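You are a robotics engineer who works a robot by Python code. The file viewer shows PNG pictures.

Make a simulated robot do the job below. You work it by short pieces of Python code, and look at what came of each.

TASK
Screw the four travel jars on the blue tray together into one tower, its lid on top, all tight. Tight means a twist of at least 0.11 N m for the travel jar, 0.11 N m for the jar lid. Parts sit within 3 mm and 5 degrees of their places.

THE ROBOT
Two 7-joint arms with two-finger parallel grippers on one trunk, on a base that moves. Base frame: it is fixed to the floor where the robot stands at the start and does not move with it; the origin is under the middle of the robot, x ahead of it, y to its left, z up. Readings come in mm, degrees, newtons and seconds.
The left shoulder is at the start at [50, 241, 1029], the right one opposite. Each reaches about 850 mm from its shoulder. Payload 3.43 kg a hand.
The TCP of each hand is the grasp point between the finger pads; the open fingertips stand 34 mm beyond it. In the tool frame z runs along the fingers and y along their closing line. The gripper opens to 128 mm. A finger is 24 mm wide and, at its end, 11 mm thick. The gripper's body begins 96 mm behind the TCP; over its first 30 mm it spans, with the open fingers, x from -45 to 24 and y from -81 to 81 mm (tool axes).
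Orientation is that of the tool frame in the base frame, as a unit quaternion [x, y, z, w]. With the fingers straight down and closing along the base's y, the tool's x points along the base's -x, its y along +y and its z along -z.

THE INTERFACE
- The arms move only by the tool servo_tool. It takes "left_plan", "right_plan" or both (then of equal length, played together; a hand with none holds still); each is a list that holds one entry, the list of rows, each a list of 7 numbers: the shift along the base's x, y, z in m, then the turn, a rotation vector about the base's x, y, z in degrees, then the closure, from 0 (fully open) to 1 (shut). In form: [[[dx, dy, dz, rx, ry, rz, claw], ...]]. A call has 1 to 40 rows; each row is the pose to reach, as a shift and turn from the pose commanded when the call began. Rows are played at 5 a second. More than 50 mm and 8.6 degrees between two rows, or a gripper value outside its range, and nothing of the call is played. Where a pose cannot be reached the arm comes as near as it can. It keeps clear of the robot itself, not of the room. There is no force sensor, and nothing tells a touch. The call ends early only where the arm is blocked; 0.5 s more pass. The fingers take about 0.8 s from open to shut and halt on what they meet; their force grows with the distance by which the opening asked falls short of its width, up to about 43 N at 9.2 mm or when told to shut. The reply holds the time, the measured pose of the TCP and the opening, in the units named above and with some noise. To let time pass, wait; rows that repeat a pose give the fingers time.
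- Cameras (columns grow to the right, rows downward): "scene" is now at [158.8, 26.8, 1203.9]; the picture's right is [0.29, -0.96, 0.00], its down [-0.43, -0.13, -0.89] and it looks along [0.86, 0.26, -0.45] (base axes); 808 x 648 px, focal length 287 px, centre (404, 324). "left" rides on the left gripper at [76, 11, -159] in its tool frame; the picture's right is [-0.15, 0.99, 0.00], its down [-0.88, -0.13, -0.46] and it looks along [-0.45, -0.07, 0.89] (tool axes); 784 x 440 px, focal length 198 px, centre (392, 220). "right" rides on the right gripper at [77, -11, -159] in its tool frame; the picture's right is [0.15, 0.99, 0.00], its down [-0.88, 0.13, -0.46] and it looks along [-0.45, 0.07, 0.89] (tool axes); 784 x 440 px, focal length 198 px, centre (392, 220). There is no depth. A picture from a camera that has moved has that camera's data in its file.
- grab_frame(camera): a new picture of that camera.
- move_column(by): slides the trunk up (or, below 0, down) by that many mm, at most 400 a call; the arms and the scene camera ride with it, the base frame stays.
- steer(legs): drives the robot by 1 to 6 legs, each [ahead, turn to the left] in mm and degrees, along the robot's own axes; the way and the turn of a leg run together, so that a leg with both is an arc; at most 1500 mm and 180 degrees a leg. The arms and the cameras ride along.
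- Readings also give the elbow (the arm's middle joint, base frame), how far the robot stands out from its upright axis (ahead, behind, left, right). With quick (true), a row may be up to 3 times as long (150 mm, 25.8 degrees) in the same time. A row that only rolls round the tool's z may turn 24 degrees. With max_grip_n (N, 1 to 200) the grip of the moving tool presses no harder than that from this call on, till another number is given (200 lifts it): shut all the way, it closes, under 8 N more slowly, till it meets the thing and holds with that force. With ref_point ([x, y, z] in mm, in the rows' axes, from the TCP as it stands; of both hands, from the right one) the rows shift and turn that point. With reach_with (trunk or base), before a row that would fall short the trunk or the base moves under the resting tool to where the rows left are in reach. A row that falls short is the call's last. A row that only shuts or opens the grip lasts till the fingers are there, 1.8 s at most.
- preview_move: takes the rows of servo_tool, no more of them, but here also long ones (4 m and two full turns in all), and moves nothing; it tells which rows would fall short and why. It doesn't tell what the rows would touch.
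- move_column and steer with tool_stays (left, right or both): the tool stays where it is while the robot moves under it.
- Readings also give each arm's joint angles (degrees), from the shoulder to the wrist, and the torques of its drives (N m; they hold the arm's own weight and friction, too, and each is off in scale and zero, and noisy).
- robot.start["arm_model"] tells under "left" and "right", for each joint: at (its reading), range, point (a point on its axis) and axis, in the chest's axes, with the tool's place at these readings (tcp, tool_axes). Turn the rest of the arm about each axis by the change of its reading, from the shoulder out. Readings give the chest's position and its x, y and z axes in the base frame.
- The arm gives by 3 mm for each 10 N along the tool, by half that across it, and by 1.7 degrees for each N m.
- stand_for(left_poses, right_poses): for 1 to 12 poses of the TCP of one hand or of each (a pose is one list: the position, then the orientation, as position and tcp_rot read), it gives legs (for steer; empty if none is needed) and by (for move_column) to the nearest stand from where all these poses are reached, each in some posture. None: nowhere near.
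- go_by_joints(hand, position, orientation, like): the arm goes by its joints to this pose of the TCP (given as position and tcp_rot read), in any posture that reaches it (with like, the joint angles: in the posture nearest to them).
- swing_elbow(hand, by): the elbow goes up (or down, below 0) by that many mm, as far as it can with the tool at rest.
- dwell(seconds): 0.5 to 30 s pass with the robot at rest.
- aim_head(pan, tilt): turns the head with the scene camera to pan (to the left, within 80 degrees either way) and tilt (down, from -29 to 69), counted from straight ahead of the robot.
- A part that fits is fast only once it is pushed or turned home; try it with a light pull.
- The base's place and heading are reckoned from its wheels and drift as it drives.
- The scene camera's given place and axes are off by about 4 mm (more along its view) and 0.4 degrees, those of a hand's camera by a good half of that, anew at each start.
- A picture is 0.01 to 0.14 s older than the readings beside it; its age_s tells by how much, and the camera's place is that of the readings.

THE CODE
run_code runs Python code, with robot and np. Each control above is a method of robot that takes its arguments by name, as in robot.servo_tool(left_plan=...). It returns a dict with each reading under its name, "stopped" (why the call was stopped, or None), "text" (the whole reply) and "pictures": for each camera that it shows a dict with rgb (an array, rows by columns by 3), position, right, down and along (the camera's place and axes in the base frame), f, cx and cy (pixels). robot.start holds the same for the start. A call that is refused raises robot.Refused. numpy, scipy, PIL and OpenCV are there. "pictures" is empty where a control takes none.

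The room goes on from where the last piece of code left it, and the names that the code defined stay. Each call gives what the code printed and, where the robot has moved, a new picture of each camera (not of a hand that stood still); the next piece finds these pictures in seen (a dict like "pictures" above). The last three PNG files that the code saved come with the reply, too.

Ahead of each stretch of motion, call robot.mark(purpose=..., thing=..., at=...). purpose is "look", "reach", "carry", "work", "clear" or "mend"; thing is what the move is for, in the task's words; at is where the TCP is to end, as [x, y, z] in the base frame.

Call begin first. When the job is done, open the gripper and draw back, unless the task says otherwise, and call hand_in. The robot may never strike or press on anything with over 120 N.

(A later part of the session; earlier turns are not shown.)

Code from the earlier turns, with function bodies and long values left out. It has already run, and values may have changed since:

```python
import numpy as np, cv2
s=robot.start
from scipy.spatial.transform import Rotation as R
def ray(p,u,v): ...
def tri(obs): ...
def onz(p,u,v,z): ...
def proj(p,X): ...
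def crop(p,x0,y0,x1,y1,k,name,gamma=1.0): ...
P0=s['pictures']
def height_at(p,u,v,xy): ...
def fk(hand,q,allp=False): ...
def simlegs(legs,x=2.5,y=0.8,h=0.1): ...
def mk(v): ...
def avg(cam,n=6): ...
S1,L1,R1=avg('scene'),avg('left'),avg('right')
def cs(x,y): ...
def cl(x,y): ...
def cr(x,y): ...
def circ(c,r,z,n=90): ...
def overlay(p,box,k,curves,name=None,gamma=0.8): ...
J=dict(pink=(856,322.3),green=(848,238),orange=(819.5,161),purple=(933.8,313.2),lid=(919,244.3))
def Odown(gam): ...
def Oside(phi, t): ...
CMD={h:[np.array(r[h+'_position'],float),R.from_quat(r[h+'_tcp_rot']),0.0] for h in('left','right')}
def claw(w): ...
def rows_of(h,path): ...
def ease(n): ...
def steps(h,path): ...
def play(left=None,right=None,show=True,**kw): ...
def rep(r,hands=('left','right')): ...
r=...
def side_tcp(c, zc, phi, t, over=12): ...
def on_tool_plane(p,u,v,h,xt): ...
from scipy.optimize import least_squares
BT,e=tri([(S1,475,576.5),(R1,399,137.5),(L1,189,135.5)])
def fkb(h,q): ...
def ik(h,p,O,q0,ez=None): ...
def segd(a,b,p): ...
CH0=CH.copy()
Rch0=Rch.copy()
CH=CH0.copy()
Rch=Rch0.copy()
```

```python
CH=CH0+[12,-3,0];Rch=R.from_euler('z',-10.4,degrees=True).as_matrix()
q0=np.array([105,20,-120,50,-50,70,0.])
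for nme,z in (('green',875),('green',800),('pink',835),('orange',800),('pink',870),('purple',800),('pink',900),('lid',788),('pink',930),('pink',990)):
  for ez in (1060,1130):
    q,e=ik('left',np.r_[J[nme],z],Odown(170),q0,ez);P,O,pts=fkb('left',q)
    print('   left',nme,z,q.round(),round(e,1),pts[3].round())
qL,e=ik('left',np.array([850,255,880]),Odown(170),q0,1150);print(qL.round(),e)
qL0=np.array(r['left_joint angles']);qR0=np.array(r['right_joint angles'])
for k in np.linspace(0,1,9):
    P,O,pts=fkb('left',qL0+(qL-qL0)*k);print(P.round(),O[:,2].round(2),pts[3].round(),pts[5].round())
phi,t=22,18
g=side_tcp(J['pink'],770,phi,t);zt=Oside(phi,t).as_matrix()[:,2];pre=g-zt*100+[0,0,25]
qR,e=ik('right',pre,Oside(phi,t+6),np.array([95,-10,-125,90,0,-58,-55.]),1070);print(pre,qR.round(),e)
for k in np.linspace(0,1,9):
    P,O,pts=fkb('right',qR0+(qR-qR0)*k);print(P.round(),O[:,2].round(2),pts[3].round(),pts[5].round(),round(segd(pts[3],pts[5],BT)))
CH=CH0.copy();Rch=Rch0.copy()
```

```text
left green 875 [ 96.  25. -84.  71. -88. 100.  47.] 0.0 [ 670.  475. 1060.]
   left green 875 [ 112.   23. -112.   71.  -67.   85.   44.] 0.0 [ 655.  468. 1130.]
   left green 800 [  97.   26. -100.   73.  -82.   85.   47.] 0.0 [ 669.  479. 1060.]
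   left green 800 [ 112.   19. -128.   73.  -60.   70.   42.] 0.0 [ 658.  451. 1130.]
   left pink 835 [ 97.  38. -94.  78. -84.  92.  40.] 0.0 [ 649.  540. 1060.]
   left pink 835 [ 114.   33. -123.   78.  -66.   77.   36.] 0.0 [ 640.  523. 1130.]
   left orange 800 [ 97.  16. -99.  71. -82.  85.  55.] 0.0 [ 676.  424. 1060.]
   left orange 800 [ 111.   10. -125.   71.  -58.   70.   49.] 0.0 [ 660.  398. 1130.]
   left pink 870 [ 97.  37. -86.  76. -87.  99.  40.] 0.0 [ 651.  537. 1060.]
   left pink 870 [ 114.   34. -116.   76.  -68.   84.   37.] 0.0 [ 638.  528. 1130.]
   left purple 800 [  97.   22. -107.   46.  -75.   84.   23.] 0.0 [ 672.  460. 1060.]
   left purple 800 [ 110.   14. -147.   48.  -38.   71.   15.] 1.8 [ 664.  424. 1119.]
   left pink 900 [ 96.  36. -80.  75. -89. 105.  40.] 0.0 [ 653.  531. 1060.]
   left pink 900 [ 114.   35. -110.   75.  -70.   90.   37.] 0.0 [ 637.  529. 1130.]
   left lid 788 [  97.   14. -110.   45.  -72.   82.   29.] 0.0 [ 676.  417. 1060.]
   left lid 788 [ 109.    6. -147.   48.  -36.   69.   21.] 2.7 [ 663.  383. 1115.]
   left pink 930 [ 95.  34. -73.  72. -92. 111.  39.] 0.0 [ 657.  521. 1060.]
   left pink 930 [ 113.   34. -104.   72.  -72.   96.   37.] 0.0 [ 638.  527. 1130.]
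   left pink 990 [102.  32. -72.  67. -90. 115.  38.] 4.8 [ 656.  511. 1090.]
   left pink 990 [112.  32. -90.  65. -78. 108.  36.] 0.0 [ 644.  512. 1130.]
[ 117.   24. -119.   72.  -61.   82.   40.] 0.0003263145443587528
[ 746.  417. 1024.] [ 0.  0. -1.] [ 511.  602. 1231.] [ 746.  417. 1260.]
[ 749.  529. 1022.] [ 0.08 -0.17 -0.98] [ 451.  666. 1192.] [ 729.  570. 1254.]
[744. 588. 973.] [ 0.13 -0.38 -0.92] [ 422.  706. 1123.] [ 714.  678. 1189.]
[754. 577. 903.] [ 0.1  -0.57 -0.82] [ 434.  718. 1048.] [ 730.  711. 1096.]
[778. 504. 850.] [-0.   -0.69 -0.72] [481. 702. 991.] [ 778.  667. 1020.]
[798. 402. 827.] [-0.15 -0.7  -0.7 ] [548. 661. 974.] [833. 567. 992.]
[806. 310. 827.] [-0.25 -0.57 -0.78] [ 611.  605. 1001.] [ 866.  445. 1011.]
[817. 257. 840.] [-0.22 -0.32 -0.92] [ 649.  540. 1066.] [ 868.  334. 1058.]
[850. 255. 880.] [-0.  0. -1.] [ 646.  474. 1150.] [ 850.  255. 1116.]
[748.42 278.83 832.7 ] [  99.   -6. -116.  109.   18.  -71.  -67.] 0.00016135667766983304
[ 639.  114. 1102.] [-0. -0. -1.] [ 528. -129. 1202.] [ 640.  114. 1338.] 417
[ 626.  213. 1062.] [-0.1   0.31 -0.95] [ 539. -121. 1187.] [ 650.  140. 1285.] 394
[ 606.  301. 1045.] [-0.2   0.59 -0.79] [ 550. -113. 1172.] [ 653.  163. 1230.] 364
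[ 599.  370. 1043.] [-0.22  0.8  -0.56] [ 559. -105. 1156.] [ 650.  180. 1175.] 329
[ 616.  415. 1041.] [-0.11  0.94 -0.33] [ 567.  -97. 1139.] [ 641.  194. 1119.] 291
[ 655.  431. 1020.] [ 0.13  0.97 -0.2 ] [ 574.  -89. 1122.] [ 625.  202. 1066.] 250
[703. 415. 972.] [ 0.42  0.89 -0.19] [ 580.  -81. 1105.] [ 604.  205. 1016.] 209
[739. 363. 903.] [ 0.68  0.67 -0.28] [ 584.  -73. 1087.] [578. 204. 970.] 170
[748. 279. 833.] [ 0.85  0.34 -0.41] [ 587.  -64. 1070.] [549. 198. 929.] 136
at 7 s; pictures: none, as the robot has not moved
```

```python
robot.mark(purpose="reach",thing="green travel jar",at=[850,262,1020])
r=robot.steer(legs=[[12,10]]);print(r['text'])
def sync(r,h):
    CMD[h][0]=np.array(r[h+'_position'],float);CMD[h][1]=R.from_quat(r[h+'_tcp_rot'])
def chest(r):
    global CH,Rch
    CH=np.array(r['chest position'],float);Rch=np.array(r['chest axes'],float)
    if Rch[1,0]*np.sin(np.radians(r['robot x, y, heading'][2]))<0: Rch=Rch.T
sync(r,'left');sync(r,'right');chest(r)
print(fkb('left',r['left_joint angles'])[0])
pg=np.array([850,262,1020.]);Og=Odown(170)
qL,e=ik('left',pg,Og,qL,1190);print(qL.round(),e)
qL0=np.array(r['left_joint angles'])
for k in np.linspace(0,1,9):
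    P,O,pts=fkb('left',qL0+(qL-qL0)*k);print(P.round(),O[:,2].round(2),pts[3].round(),pts[5].round())
if r['stopped'] is None and e<1:
    try:
        r=robot.go_by_joints(hand='left',position=pg.tolist(),orientation=Og.as_quat().tolist(),like=qL.tolist());print(r['text'])
        CMD['left'][0]=pg;CMD['left'][1]=Og
    except robot.Refused as ex: print('refused',ex)
```

```text
time_s: 8.6
left_position: [745.3, 414.1, 1023.4]
left_tcp_rot: [0.092, 0.996, 0.0, -0.001]
left_grip_width: 127.9
left_joint angles: [-24.3, 135.2, 40.3, 94.3, -49.3, 93.0, -149.2]
left_joint torques: [8.08, 5.25, 7.15, -1.64, 0.15, -0.1, 0.01]
left_elbow: [510.7, 599.6, 1229.0]
right_position: [637.3, 111.9, 1103.7]
right_tcp_rot: [0.093, 0.996, -0.001, 0.0]
right_grip_width: 127.8
right_joint angles: [123.0, 8.1, -74.0, 76.0, -60.2, 115.2, -100.6]
right_joint torques: [15.45, 2.15, 4.98, -3.45, 0.11, 0.02, -0.01]
right_elbow: [526.5, -133.1, 1202.0]
trunk travel left (down, up): [-200.0, 201.0]
robot x, y, heading: [270.1, 185.9, -10.6]
stands out: [469.0, 280.0, 525.0, 333.0]
chest position: [272.6, 187.0, 1028.7]
chest axes: [[0.9829, -0.1842, 0.0], [0.1842, 0.9829, -0.0001], [0.0, 0.0001, 1.0]]
head pan, tilt: [16.8, 26.6]
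[ 745.7   414.68 1024.07]
[ 124.   20. -111.   57.  -59.  101.   34.] 0.0001738364180615025
[ 746.  415. 1024.] [ 0.  0. -1.] [ 511.  601. 1231.] [ 745.  414. 1260.]
[ 747.  533. 1037.] [ 0.09 -0.19 -0.98] [ 449.  666. 1191.] [ 726.  577. 1267.]
[739. 599. 996.] [ 0.13 -0.41 -0.9 ] [ 421.  707. 1119.] [ 707.  695. 1209.]
[751. 593. 935.] [ 0.1  -0.61 -0.78] [ 437.  717. 1043.] [ 727.  738. 1119.]
[781. 525. 891.] [-0.02 -0.74 -0.68] [491. 697. 991.] [ 785.  699. 1051.]
[810. 428. 884.] [-0.18 -0.73 -0.66] [562. 652. 983.] [ 852.  600. 1039.]
[825. 337. 905.] [-0.29 -0.59 -0.76] [ 622.  591. 1023.] [ 893.  475. 1084.]
[835. 279. 948.] [-0.24 -0.33 -0.92] [ 649.  522. 1100.] [ 891.  356. 1164.]
[ 850.  262. 1020.] [ 0. -0. -1.] [ 629.  455. 1190.] [ 850.  262. 1256.]
time_s: 14.4
left_position: [850.1, 262.9, 1019.3]
left_tcp_rot: [0.996, -0.086, -0.001, 0.002]
left_grip_width: 127.9
left_joint angles: [122.7, 20.5, -108.1, 56.6, -61.2, 102.1, 35.0]
left_joint torques: [12.45, -0.92, 7.0, -1.31, 0.11, -0.09, -0.03]
left_elbow: [632.5, 456.0, 1183.8]
right_position: [637.3, 112.2, 1103.8]
right_tcp_rot: [0.093, 0.996, -0.001, 0.0]
right_grip_width: 127.8
right_joint angles: [123.1, 8.1, -74.1, 75.9, -60.2, 115.2, -100.7]
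right_joint torques: [15.23, 2.87, 4.99, -3.41, 0.06, 0.0, -0.02]
right_elbow: [526.5, -133.1, 1202.0]
trunk travel left (down, up): [-200.0, 201.0]
robot x, y, heading: [270.1, 185.9, -10.6]
stands out: [654.0, 280.0, 403.0, 332.0]
chest position: [272.6, 186.9, 1028.7]
chest axes: [[0.983, -0.1838, 0.0001], [0.1838, 0.983, -0.0001], [-0.0001, 0.0001, 1.0]]
head pan, tilt: [16.8, 26.6]
at 14 s; pictures: scene, right, left
```

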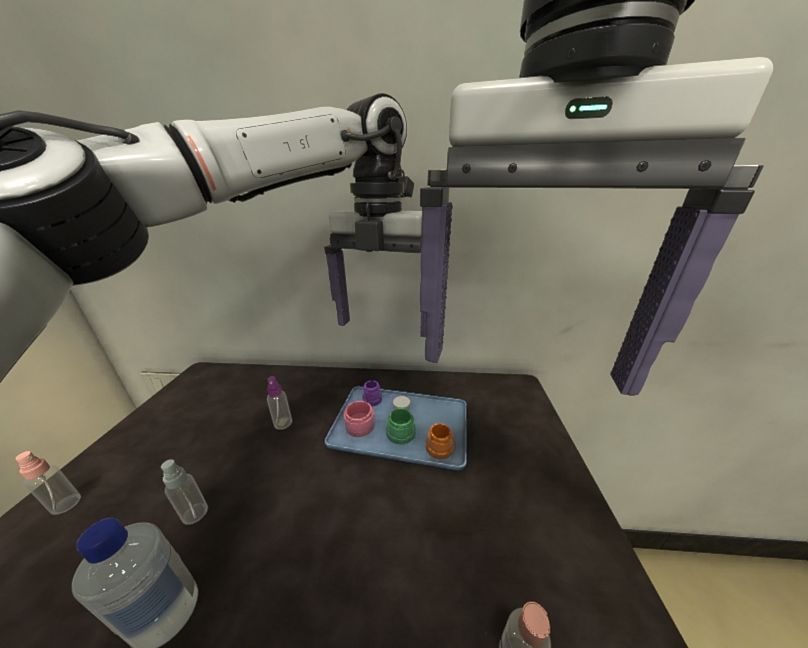

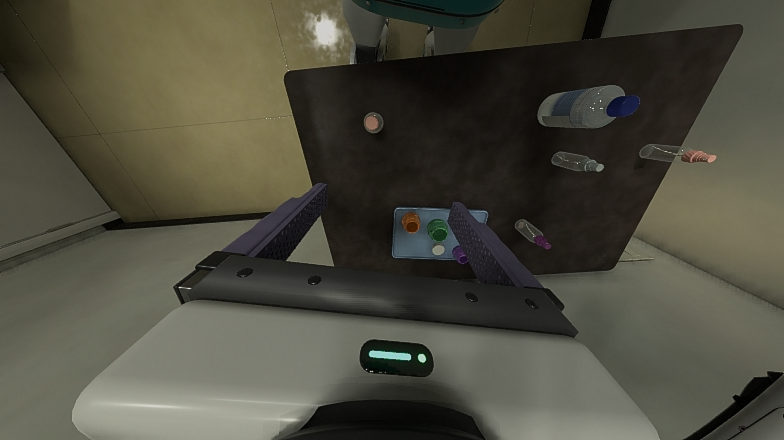

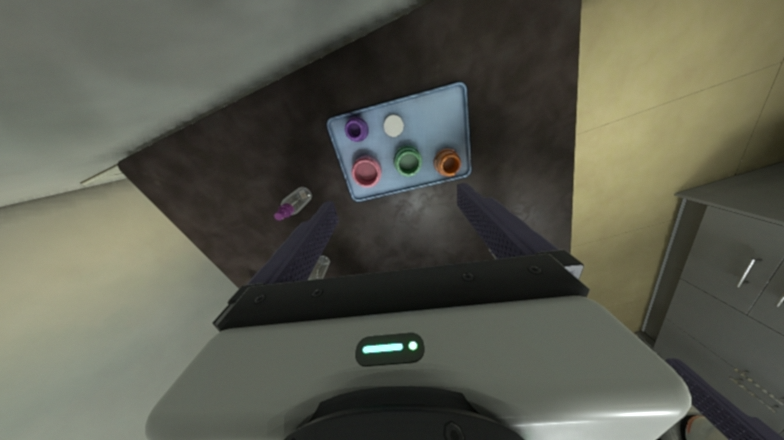

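```python
S2,L2,R2=avg('scene'),avg('left'),avg('right')
M=dict(pink=[(30,753),(30,786),(23,796)],green=[(30,753),(30,763),(26,786),(19,796)],orange=[(26,753),(26,763),(22,786),(15.5,796)],purple=[(22,753),(22,763),(18.5,786),(11.5,796)],lid=[(19,753),(19,767)])
cur=[circ(J[n],r_,z,50) for n in J for r_,z in (M[n][0],M[n][-1])]
overlay(S2,(320,372,480,472),9,cur,'a.png');overlay(L2,(320,75,480,210),8,cur,'b.png');overlay(R2,(385,200,500,270),12,cur,'c.png',0.7)
```

```text
at 14 s; pictures: a.png, b.png, c.png
```

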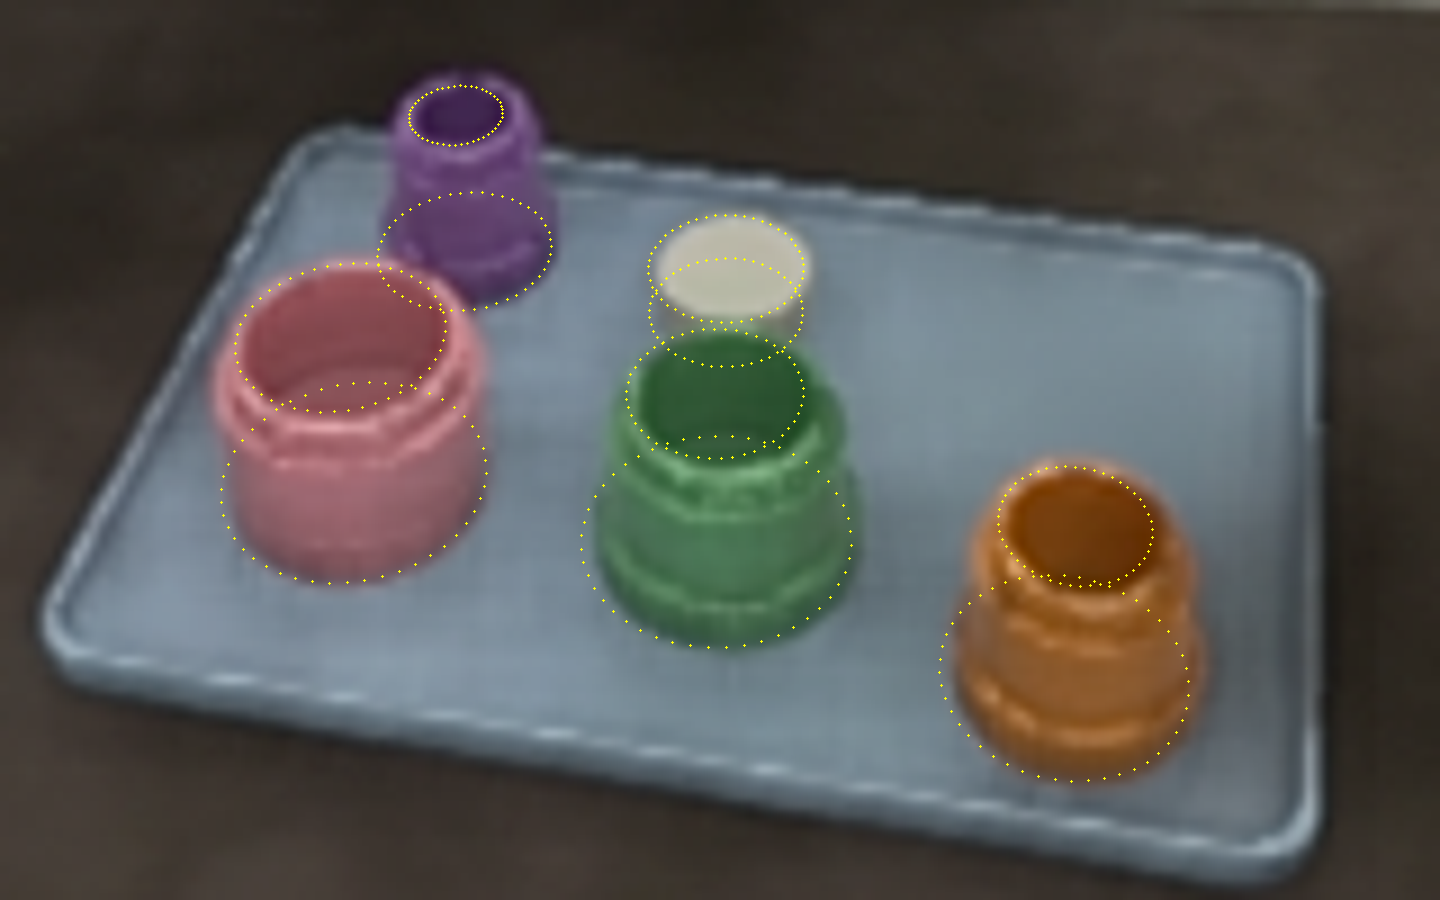

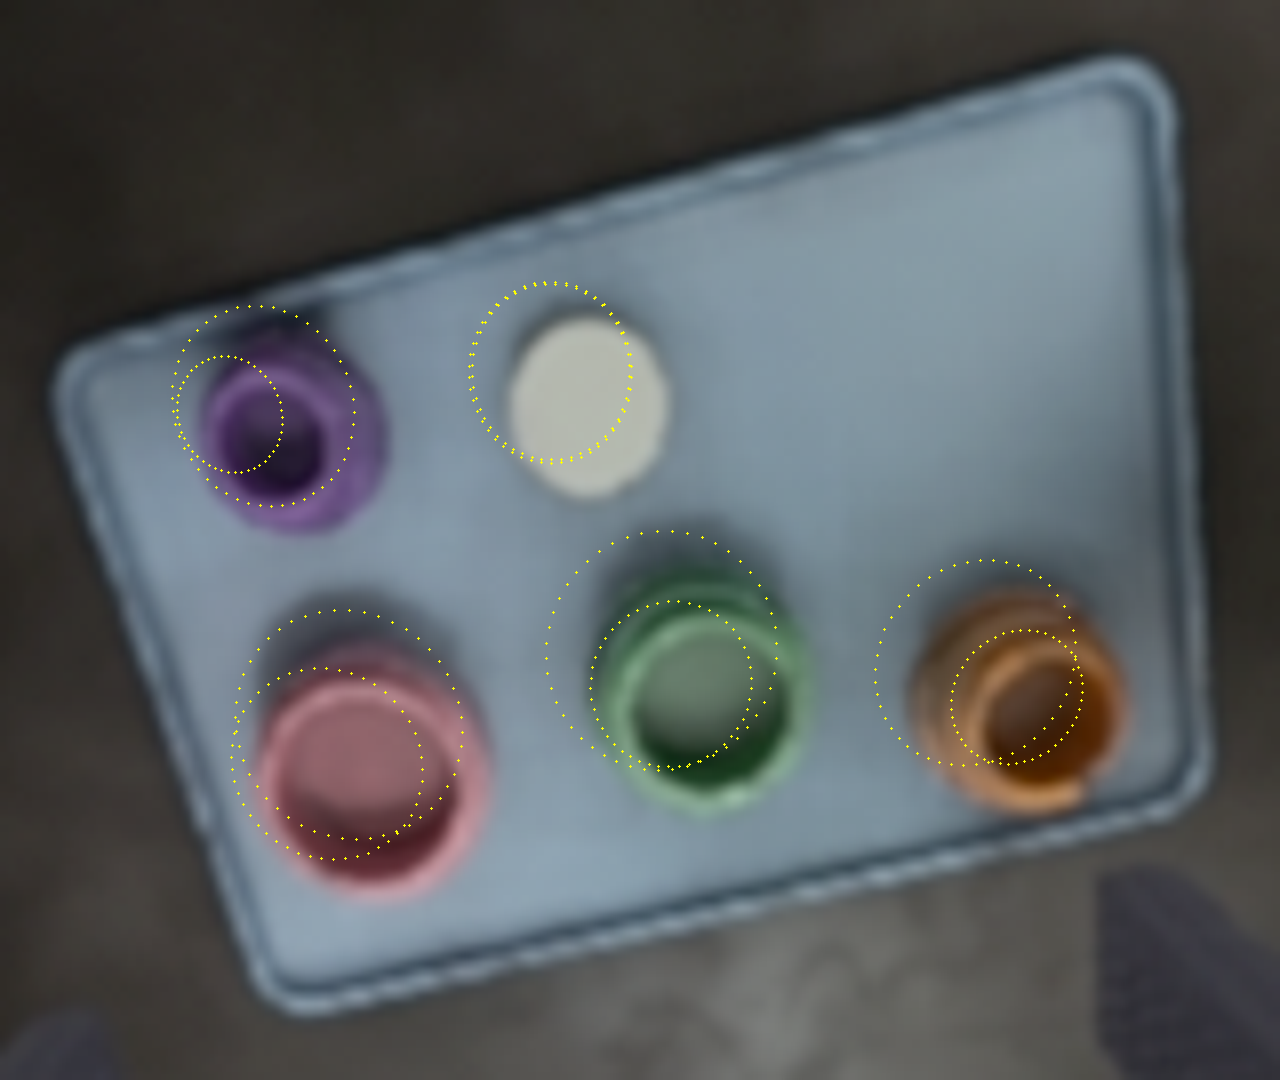

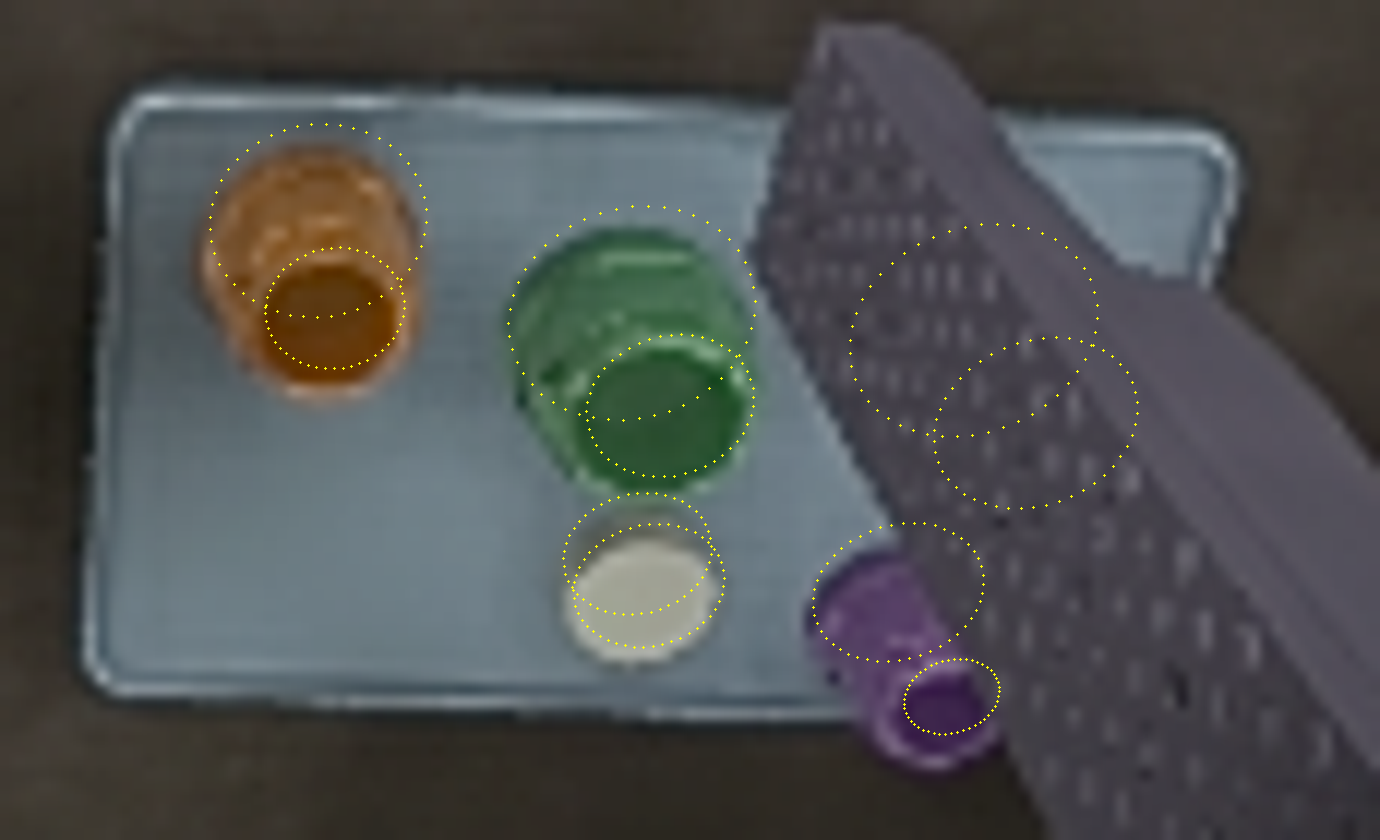

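```python
r2=r
pg=np.array([738,274,885.]);Og=Oside(22,26)
qR,e=ik('right',pg,Og,np.array([99,-6,-116,109,18,-71,-67.]),1115);print(qR.round(),e)
qR0=np.array(r['right_joint angles'])
for k in np.linspace(0,1,7):
    P,O,pts=fkb('right',qR0+(qR-qR0)*k);print(P.round(),O[:,2].round(2),pts[3].round(),pts[5].round(),round(segd(pts[3],pts[5],BT)))
robot.mark(purpose="reach",thing="pink travel jar",at=pg.tolist())
try:
    r=robot.go_by_joints(hand='right',position=pg.tolist(),orientation=Og.as_quat().tolist(),like=qR.tolist());print(r['text'])
    CMD['right'][0]=pg;CMD['right'][1]=Og
except robot.Refused as ex: print('refused',ex)
```

```text
[ 108.   -4. -110.  113.   29.  -70.  -70.] 7.993407727639914e-05
[ 638.  112. 1103.] [ 0. -0. -1.] [ 525. -131. 1202.] [ 638.  112. 1339.] 418
[ 606.  244. 1068.] [-0.14  0.42 -0.9 ] [ 536. -121. 1189.] [ 640.  146. 1279.] 394
[ 575.  349. 1072.] [-0.25  0.75 -0.61] [ 546. -112. 1175.] [ 634.  172. 1217.] 360
[ 588.  413. 1085.] [-0.14  0.95 -0.29] [ 555. -103. 1161.] [ 621.  190. 1155.] 318
[ 647.  429. 1062.] [ 0.2   0.97 -0.14] [ 563.  -94. 1146.] [ 601.  200. 1095.] 273
[713. 383. 983.] [ 0.59  0.77 -0.23] [ 570.  -85. 1131.] [ 574.  201. 1038.] 227
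[738. 274. 885.] [ 0.83  0.34 -0.44] [ 575.  -76. 1115.] [541. 195. 988.] 185
time_s: 19.0
left_position: [850.3, 262.5, 1018.9]
left_tcp_rot: [0.996, -0.087, -0.001, 0.002]
left_grip_width: 127.9
left_joint angles: [123.4, 20.3, -110.0, 56.9, -59.8, 101.1, 34.7]
left_joint torques: [12.77, -0.48, 6.44, -1.34, 0.15, 0.02, 0.01]
left_elbow: [630.8, 457.9, 1190.6]
right_position: [738.1, 274.2, 884.6]
right_tcp_rot: [0.833, 0.161, 0.519, -0.1]
right_grip_width: 127.8
right_joint angles: [106.9, -3.6, -109.6, 113.4, 28.8, -70.5, -70.8]
right_joint torques: [15.2, 2.06, 6.39, -2.26, -1.08, -0.28, -0.03]
right_elbow: [577.0, -77.5, 1115.7]
trunk travel left (down, up): [-200.0, 201.0]
robot x, y, heading: [270.2, 185.9, -10.6]
stands out: [655.0, 280.0, 403.0, 295.0]
chest position: [273.4, 185.7, 1030.6]
chest axes: [[0.983, -0.1839, 0.0], [0.1839, 0.983, 0.0], [0.0, 0.0, 1.0]]
head pan, tilt: [16.8, 26.6]
at 19 s; pictures: scene, right
```

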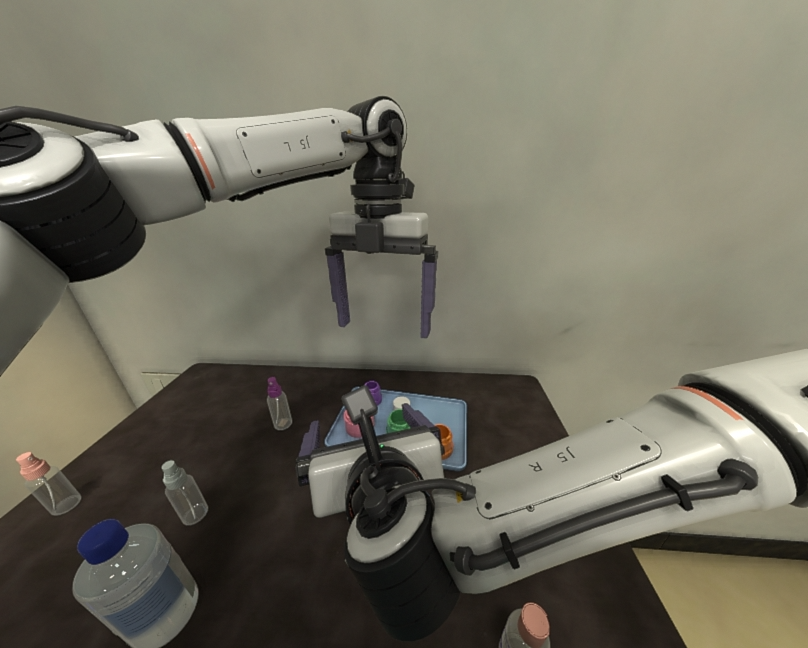

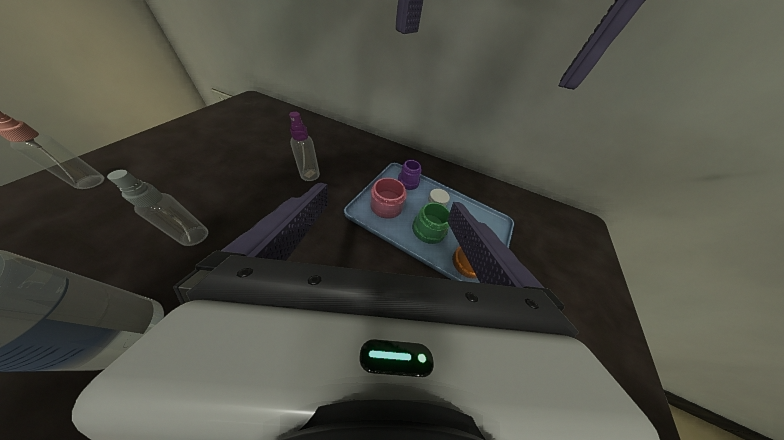

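```python
chest(r)
S3,R3=avg('scene'),avg('right')
P,O,pts,ax=fk('right',r['right_joint angles'],True);W=Rch@pts[5]+CH;a6=Rch@ax[5];print(W,a6)
if a6[2]>0:a6=-a6
def circ3(c,n,r_,m=60):
    e1=np.cross(n,[1,0,0]);e1/=np.linalg.norm(e1);e2=np.cross(n,e1);a=np.linspace(0,2*np.pi,m)
    return c+r_*(np.outer(np.cos(a),e1)+np.outer(np.sin(a),e2))
overlay(S3,(280,370,560,648),4,[circ3(W+a6*d,a6,33) for d in(-35,50)],'a.png',0.6)
for phi in (15,22,28):
  for t in (15,20):
    g=side_tcp(J['pink'],770,phi,t)
    q,e=ik('right',g,Oside(phi,t),np.array([95,-15,-125,82,6,-58,-59.]),1030)
    P,O,pts,ax=fk('right',q,True);W_=Rch@pts[5]+CH;a=Rch@ax[5];a=a*np.sign(-a[2])
    print(phi,t,q.round(),round(e,1),W_.round(),a,'lowest',circ3(W_+a*55,a,35)[:,2].min().round())
crop(R3,335,150,525,290,7,'b.png',0.7)
```

```text
[541.66 193.63 988.73] [0.26 0.46 0.85]
15 15 [  91.  -23. -130.   77.   12.  -65.  -54.] 1.7 [616. 256. 838.] [-0.05 -0.62 -0.78] lowest 774.0
15 20 [  92.  -22. -126.   78.   17.  -62.  -59.] 0.0 [622. 260. 858.] [-0.15 -0.57 -0.81] lowest 793.0
22 15 [  93.  -20. -131.   80.    5.  -59.  -51.] 0.0 [625. 229. 837.] [ 0.05 -0.66 -0.75] lowest 772.0
22 20 [  92.  -17. -126.   81.   10.  -56.  -60.] 0.0 [631. 231. 858.] [-0.09 -0.57 -0.81] lowest 793.0
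28 15 [  92.  -15. -131.   82.   -2.  -54.  -50.] 0.0 [636. 205. 837.] [ 0.13 -0.66 -0.74] lowest 773.0
28 20 [  92.  -13. -126.   83.    5.  -49.  -60.] 0.0 [642. 208. 858.] [-0.03 -0.58 -0.81] lowest 793.0
at 19 s; pictures: a.png, b.png
```

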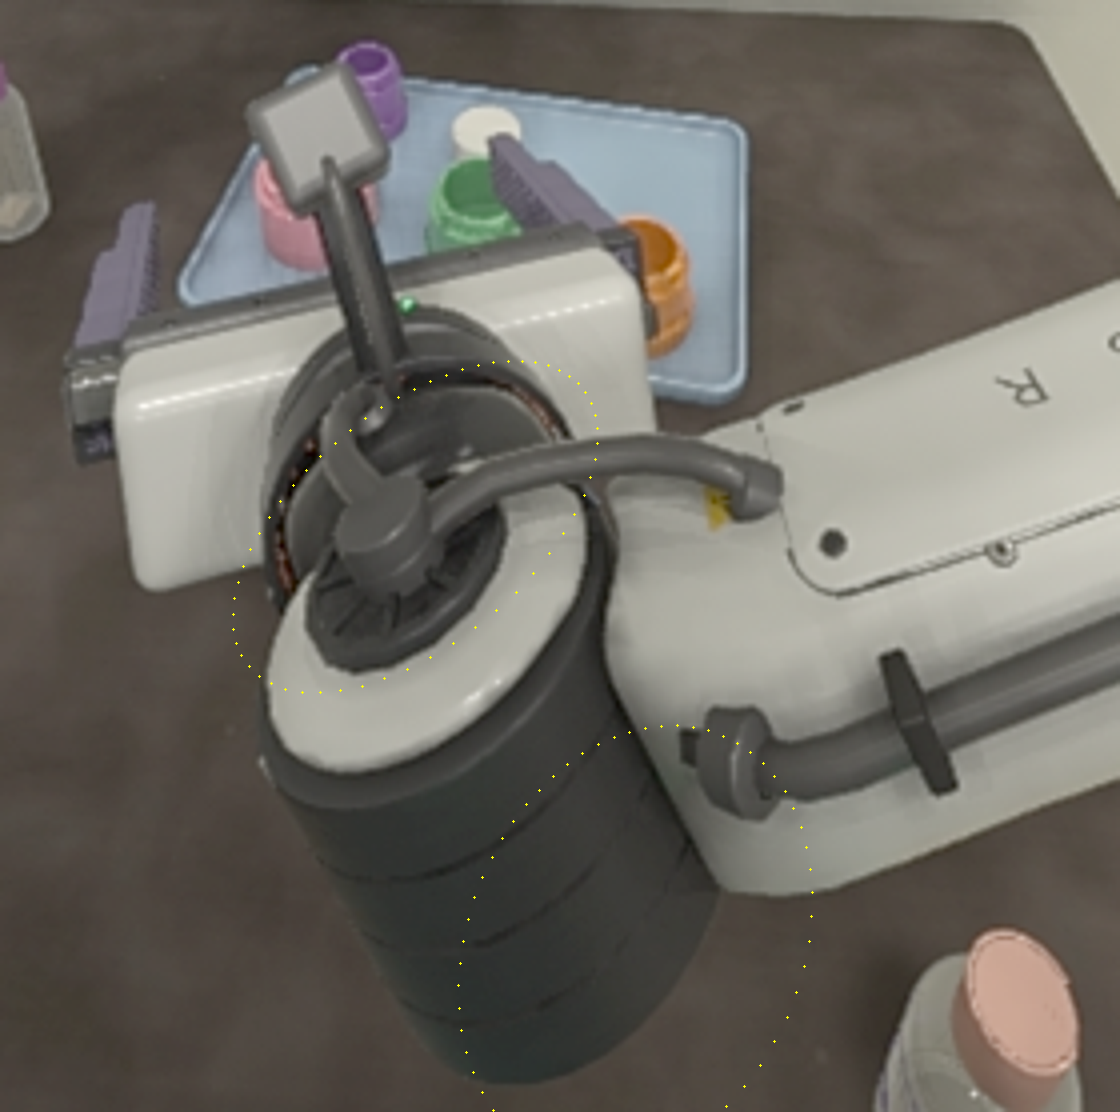

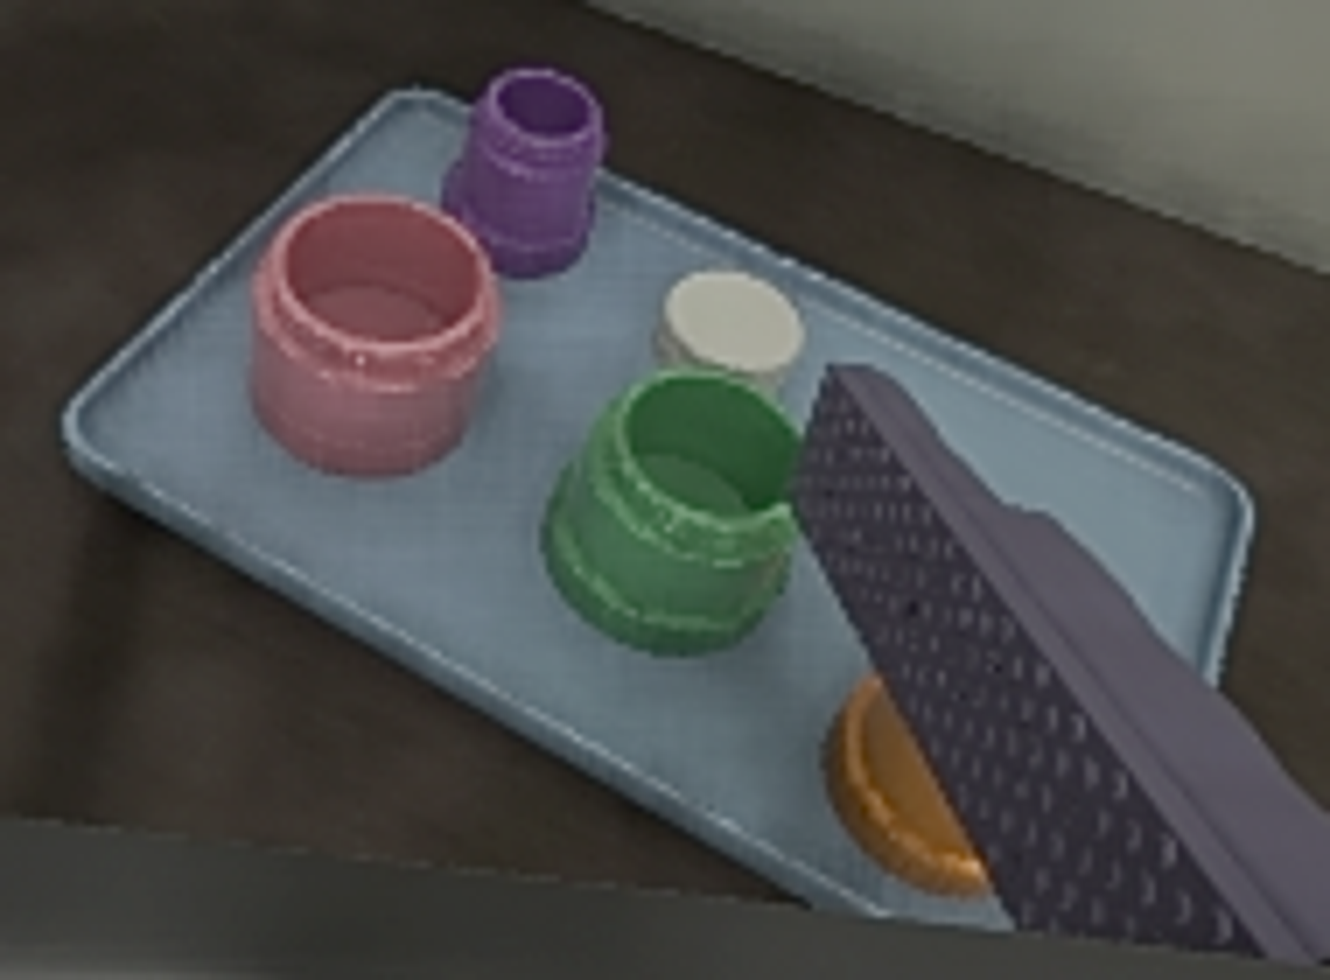

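```python
def lin(h,p1,o0,o1,w1,n,f,es=True):
    p0=CMD[h][0];c0=CMD[h][2];p1=np.array(p1,float);o0=np.array(o0,float);o1=np.array(o1,float)
    u=ease(n) if es else np.arange(1,n+1)/n
    return [(p0+(p1-p0)*k,f(*(o0+(o1-o0)*k)),c0+(claw(w1)-c0)*k) for k in u]
pathL=lin('left',[850,255,862],[170],[195],76,7,Odown)
pathR=lin('right',[722,268,830],[22,26],[22,21],72,7,Oside)
print(steps('left',pathL),steps('right',pathR))
pv=robot.preview_move(left_plan=[rows_of('left',pathL)],right_plan=[rows_of('right',pathR)]);print(pv['text'])
if 'every row' in pv['text']:
    robot.mark(purpose="reach",thing="green travel jar",at=[850,255,862])
    r=play(pathL,pathR);r4=r;print(r['chest position'])
    L4,R4,S4=avg('left'),avg('right'),avg('scene')
    crop(L4,220,0,620,270,3,'a.png',0.8);crop(R4,310,130,510,280,7,'b.png',0.7)
```

```text
(np.float64(30.1), np.float64(4.8)) (np.float64(11.0), np.float64(1.0))
every row is in reach
t 20.7 left [850.3 256.  862. ] err [0.3 1.  0. ] rot err [-0.23 -0.03  0.06] w 76.1
    q [112.8, 25.4, -116.4, 73.2, -65.3, 81.2, 66.9] tau [13.36, -0.01, 7.95, -0.55, 0.08, -0.12, -0.03] elbow [652.8, 478.4, 1133.8]
t 20.7 right [720.8 268.9 830. ] err [-1.2  0.9  0. ] rot err [ 0.16 -0.13  0.2 ] w 71.8
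    q [98.6, -6.5, -118.6, 114.8, 12.5, -77.7, -61.8] tau [14.58, 0.96, 5.99, -1.01, -1.03, -0.28, -0.03] elbow [588.5, -64.3, 1065.8]
[273.4, 185.8, 1030.6]
at 21 s; pictures: scene, right, left, a.png, b.png
```

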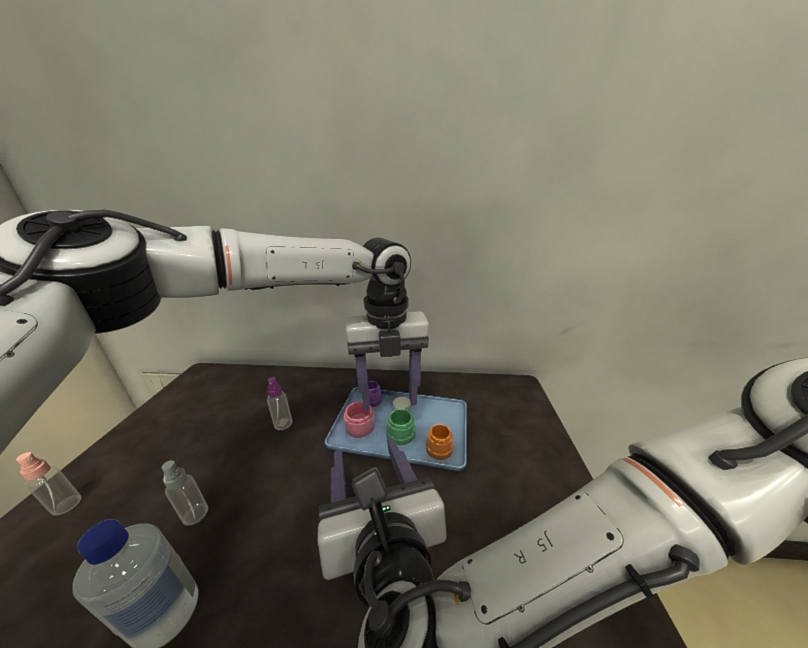

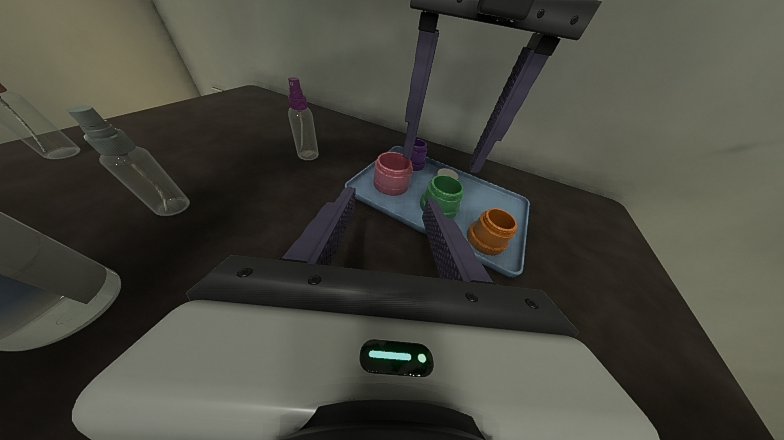

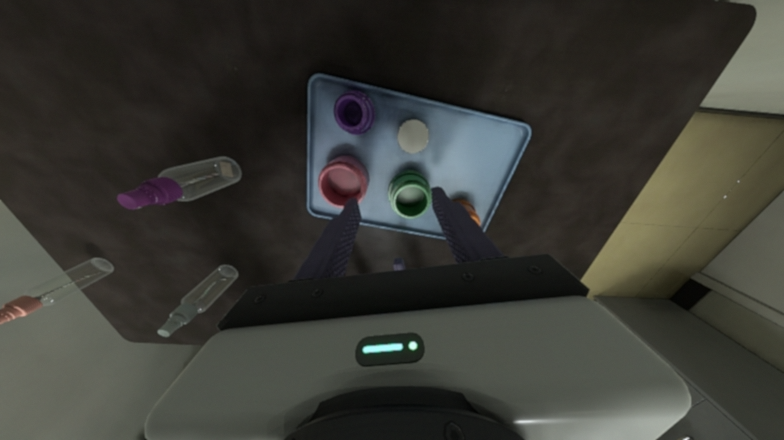

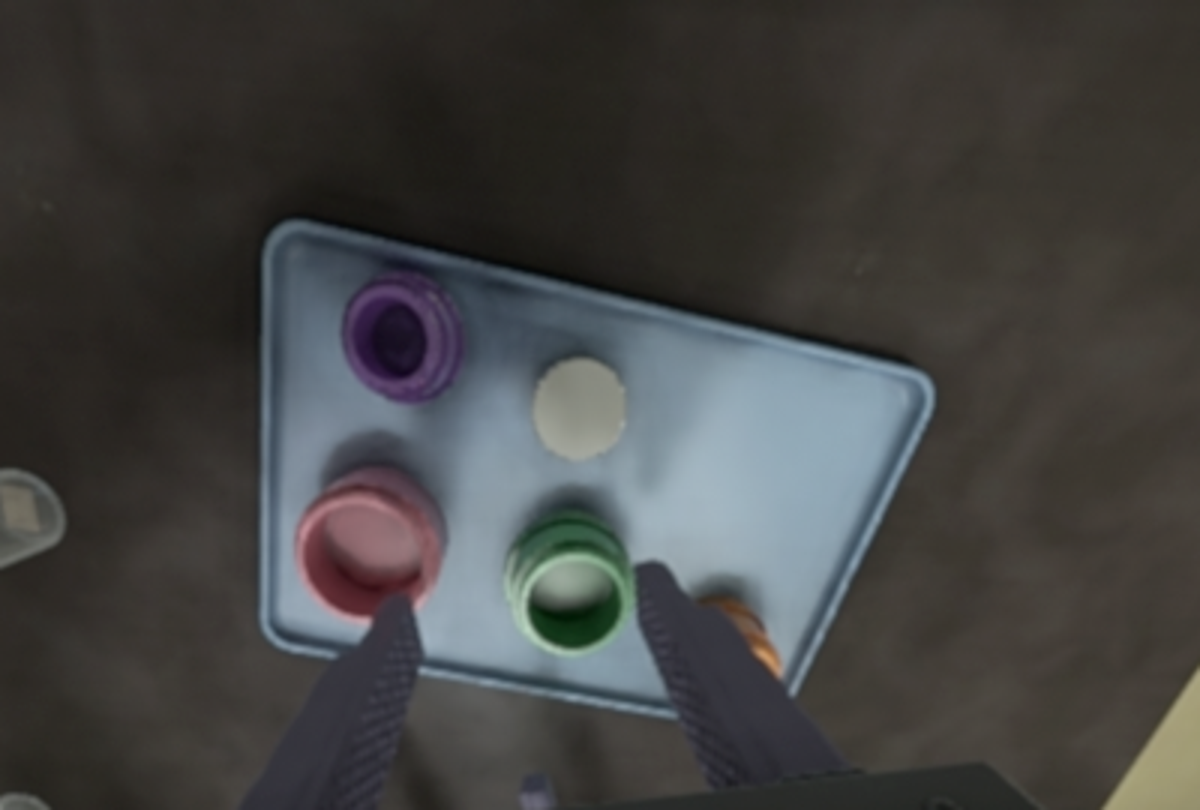

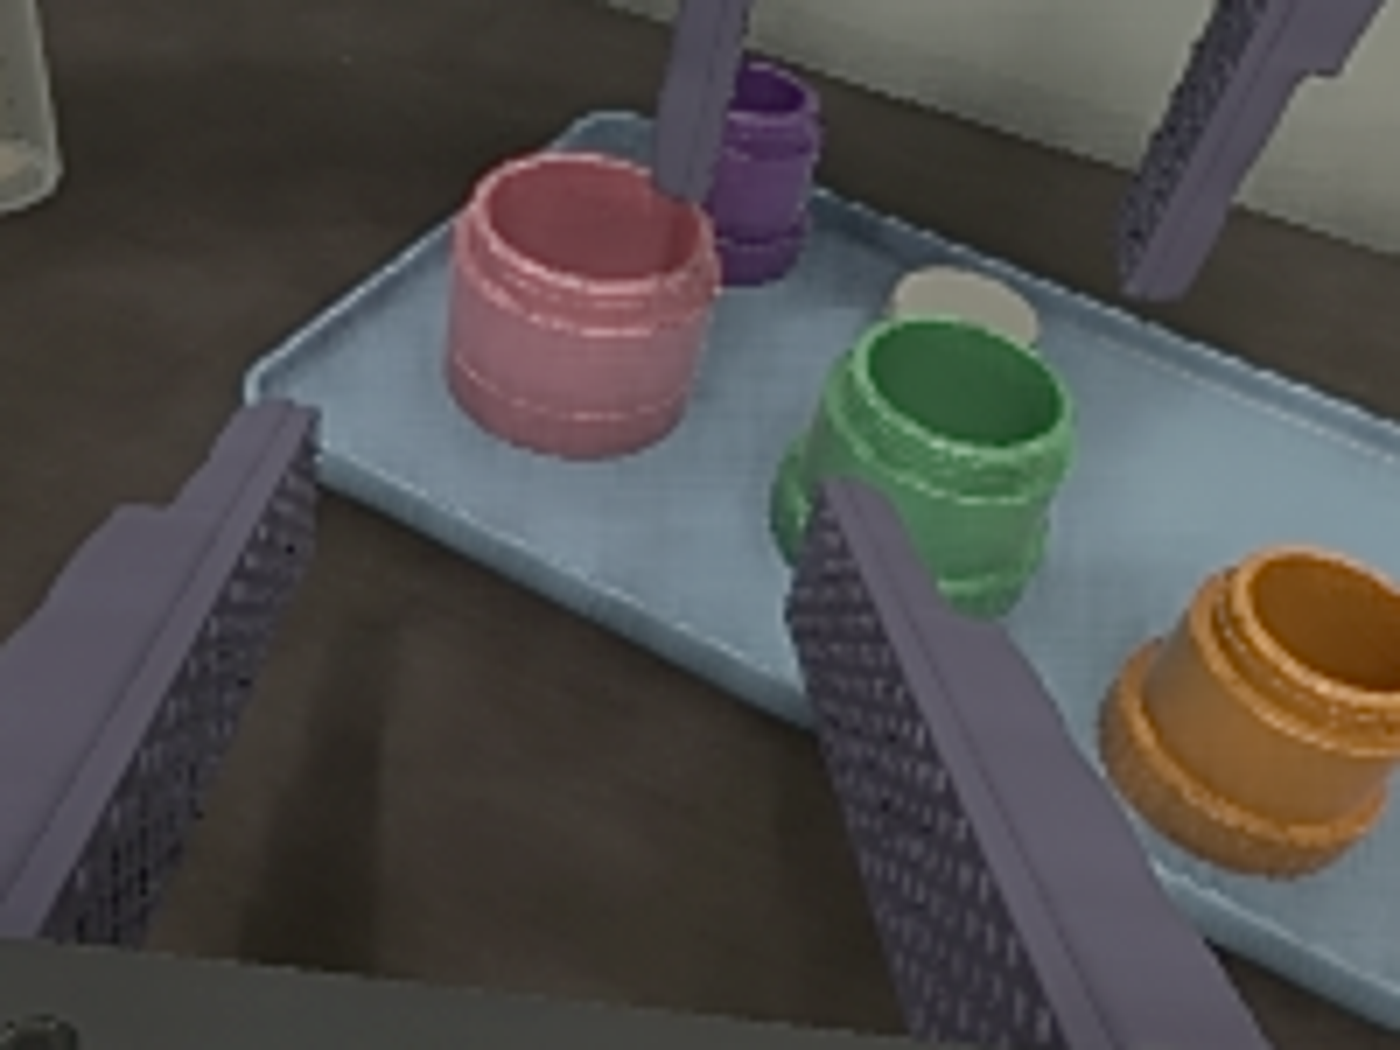

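```python
def cam_in_tool(p,r,h):
    O=R.from_quat(r[h+'_tcp_rot']).as_matrix()
    return O.T@(p['position']-np.array(r[h+'_position'])),O.T@p['along']
for p,rr,h in((P0['left'],s,'left'),(L2,r2,'left'),(L4,r4,'left'),(r4['pictures']['left'],r4,'left'),(P0['right'],s,'right'),(R2,r2,'right'),(R4,r4,'right')): print(h,*cam_in_tool(p,rr,h))
from scipy.ndimage import map_coordinates,gaussian_filter1d
CAL={c:np.zeros(6) for c in('left','right','scene')}   # shift (mm) and turn (deg) in the camera's own axes
def fixed(p,c,cal=None,odo=None):
    cal=CAL[c] if cal is None else cal
    A=np.stack([p['right'],p['down'],p['along']],1);U,_,Vt=np.linalg.svd(A);A=U@Vt
    pos=p['position']+A@cal[:3];A=A@R.from_rotvec(cal[3:6],degrees=True).as_matrix()
    if odo is not None:
        Z=R.from_euler('z',odo[2],degrees=True).as_matrix();c0=np.array([270,186,0]);pos=Z@(pos-c0)+c0+[odo[0],odo[1],0];A=Z@A
    q=dict(p);q.update(position=pos,right=A[:,0],down=A[:,1],along=A[:,2]);return q
def ring(c,r_,z,a): return np.stack([c[0]+r_*np.cos(a),c[1]+r_*np.sin(a),np.full(len(a),z)],1)
def ring_uvn(p,c,r_,z,a):
    uv=proj(p,ring(c,r_,z,a));tg=proj(p,ring(c,r_,z,a+0.01))-uv;nn=np.stack([tg[:,1],-tg[:,0]],1);nn/=np.linalg.norm(nn,axis=1)[:,None]
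    out=proj(p,ring(c,r_+1,z,a))-uv;nn*=np.sign((nn*out).sum(1))[:,None]
    return uv,nn
def edges(p,img,uv,nn,sign,span=2.0):
    ts=np.arange(-span-1,span+1.01,0.1)
    X=uv[:,None,:]+ts[None,:,None]*nn[:,None,:]
    pr=map_coordinates(img,[X[...,1]-.5,X[...,0]-.5],order=3,mode='nearest')
    gr=gaussian_filter1d(pr,4,axis=1,order=1,mode='nearest')*sign*10
    ok=np.abs(ts)<=span;gr2=np.where(ok,gr,-1e9);i=gr2.argmax(1)
    good=(np.abs(ts[i])<span-0.11)
    return uv+ts[i][:,None]*nn,gr[np.arange(len(i)),i],good
def chan(p,name):
    im=p['rgb'].astype(float)
    return {'pink':im.mean(2),'green':im.mean(2),'orange':im.mean(2),'purple':im.mean(2),'lid':im[...,0]*1.5+im[...,1]*.5-im[...,2]}[name]
G={n:[J[n][0]-1,J[n][1]-2,M[n][-1][1],M[n][-1][0]] for n in J}
def track(p,name,c0,z,r_,n=48):
    # follow one rim in one picture, starting from a guess of its centre; returns edge points
    a=np.linspace(0,2*np.pi,n,endpoint=False);img=chan(p,name);x=np.array([c0[0],c0[1],r_])
    for it,sp in enumerate((2.5,2,1.5,1.2)):
        uv,nn=ring_uvn(p,x,x[2],z,a);pt,g,ok=edges(p,img,uv,nn,-1 if name=='lid' else 1,sp)
        ok&=g>0.3*np.median(g[ok])
        o=least_squares(lambda y:((ring_uvn(p,y,y[2],z,a)[0]-pt)*nn).sum(1)[ok],x,loss='cauchy',f_scale=0.25);x=o.x
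    res=((ring_uvn(p,x,x[2],z,a)[0]-pt)*nn).sum(1);ok&=np.abs(res)<0.6
    return dict(a=a[ok],pt=pt[ok],nn=nn[ok],x=x,rms=res[ok].std(),frac=ok.mean())
views={'S1':(S1,'scene',1,dict(pink=(0,0),green=(0,0),orange=(0,0),purple=(0,0),lid=(0,0))),
'L1':(L1,'left',1,dict(pink=(0,0),green=(0,0),purple=(0,0),lid=(0,0))),
'R1':(R1,'right',1,dict(pink=(3,-1))),
'S2':(S2,'scene',0,{n:(-1,-2) for n in J}),
'L2':(L2,'left',0,{n:(-7,-8) for n in J}),
'R2':(R2,'right',0,{n:(4,-2) for n in('green','orange','purple','lid')})}
def guess(p,u,v,n): return tuple(onz(p,u,v,G[n][2])[:2]-np.array(J[n]))
views['R3']=(R3,'right',0,{n:guess(R3,335+x/7,150+y/7,n) for n,(x,y) in dict(pink=(382,272),green=(715,445),purple=(540,103),lid=(733,322)).items()})
views['R4']=(R4,'right',0,{n:guess(R4,310+x/7,130+y/7,n) for n,(x,y) in dict(pink=(592,220),green=(965,380),orange=(1342,622)).items()})
views['L4']=(L4,'left',0,{n:guess(L4,220+x/3,y/3,n) for n,(x,y) in dict(pink=(363,553),green=(571,604),purple=(391,338),lid=(580,408)).items()})
OBS=[]
for vn,(p,c,od,d) in views.items():
    for n,off in d.items():
        t=track(p,n,np.array(J[n])+off,G[n][2],G[n][3]);t.update(vn=vn,p=p,cam=c,od=od,name=n);OBS.append(t)
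        print(vn,n,t['x'],round(t['rms'],2),round(t['frac'],2))
```

```text
Traceback (most recent call last):
  File "code25", line 5, in <module>
    for p,rr,h in((P0['left'],s,'left'),(L2,r2,'left'),(L4,r4,'left'),(r4['pictures']['left'],r4,'left'),(P0['right'],s,'right'),(R2,r2,'right'),(R4,r4,'right')): print(h,*cam_in_tool(p,rr,h))
                                                                       ~~~~~~~~~~~~~~^^^^^^^^
KeyError: 'left'
at 21 s; pictures: none, as the robot has not moved
```

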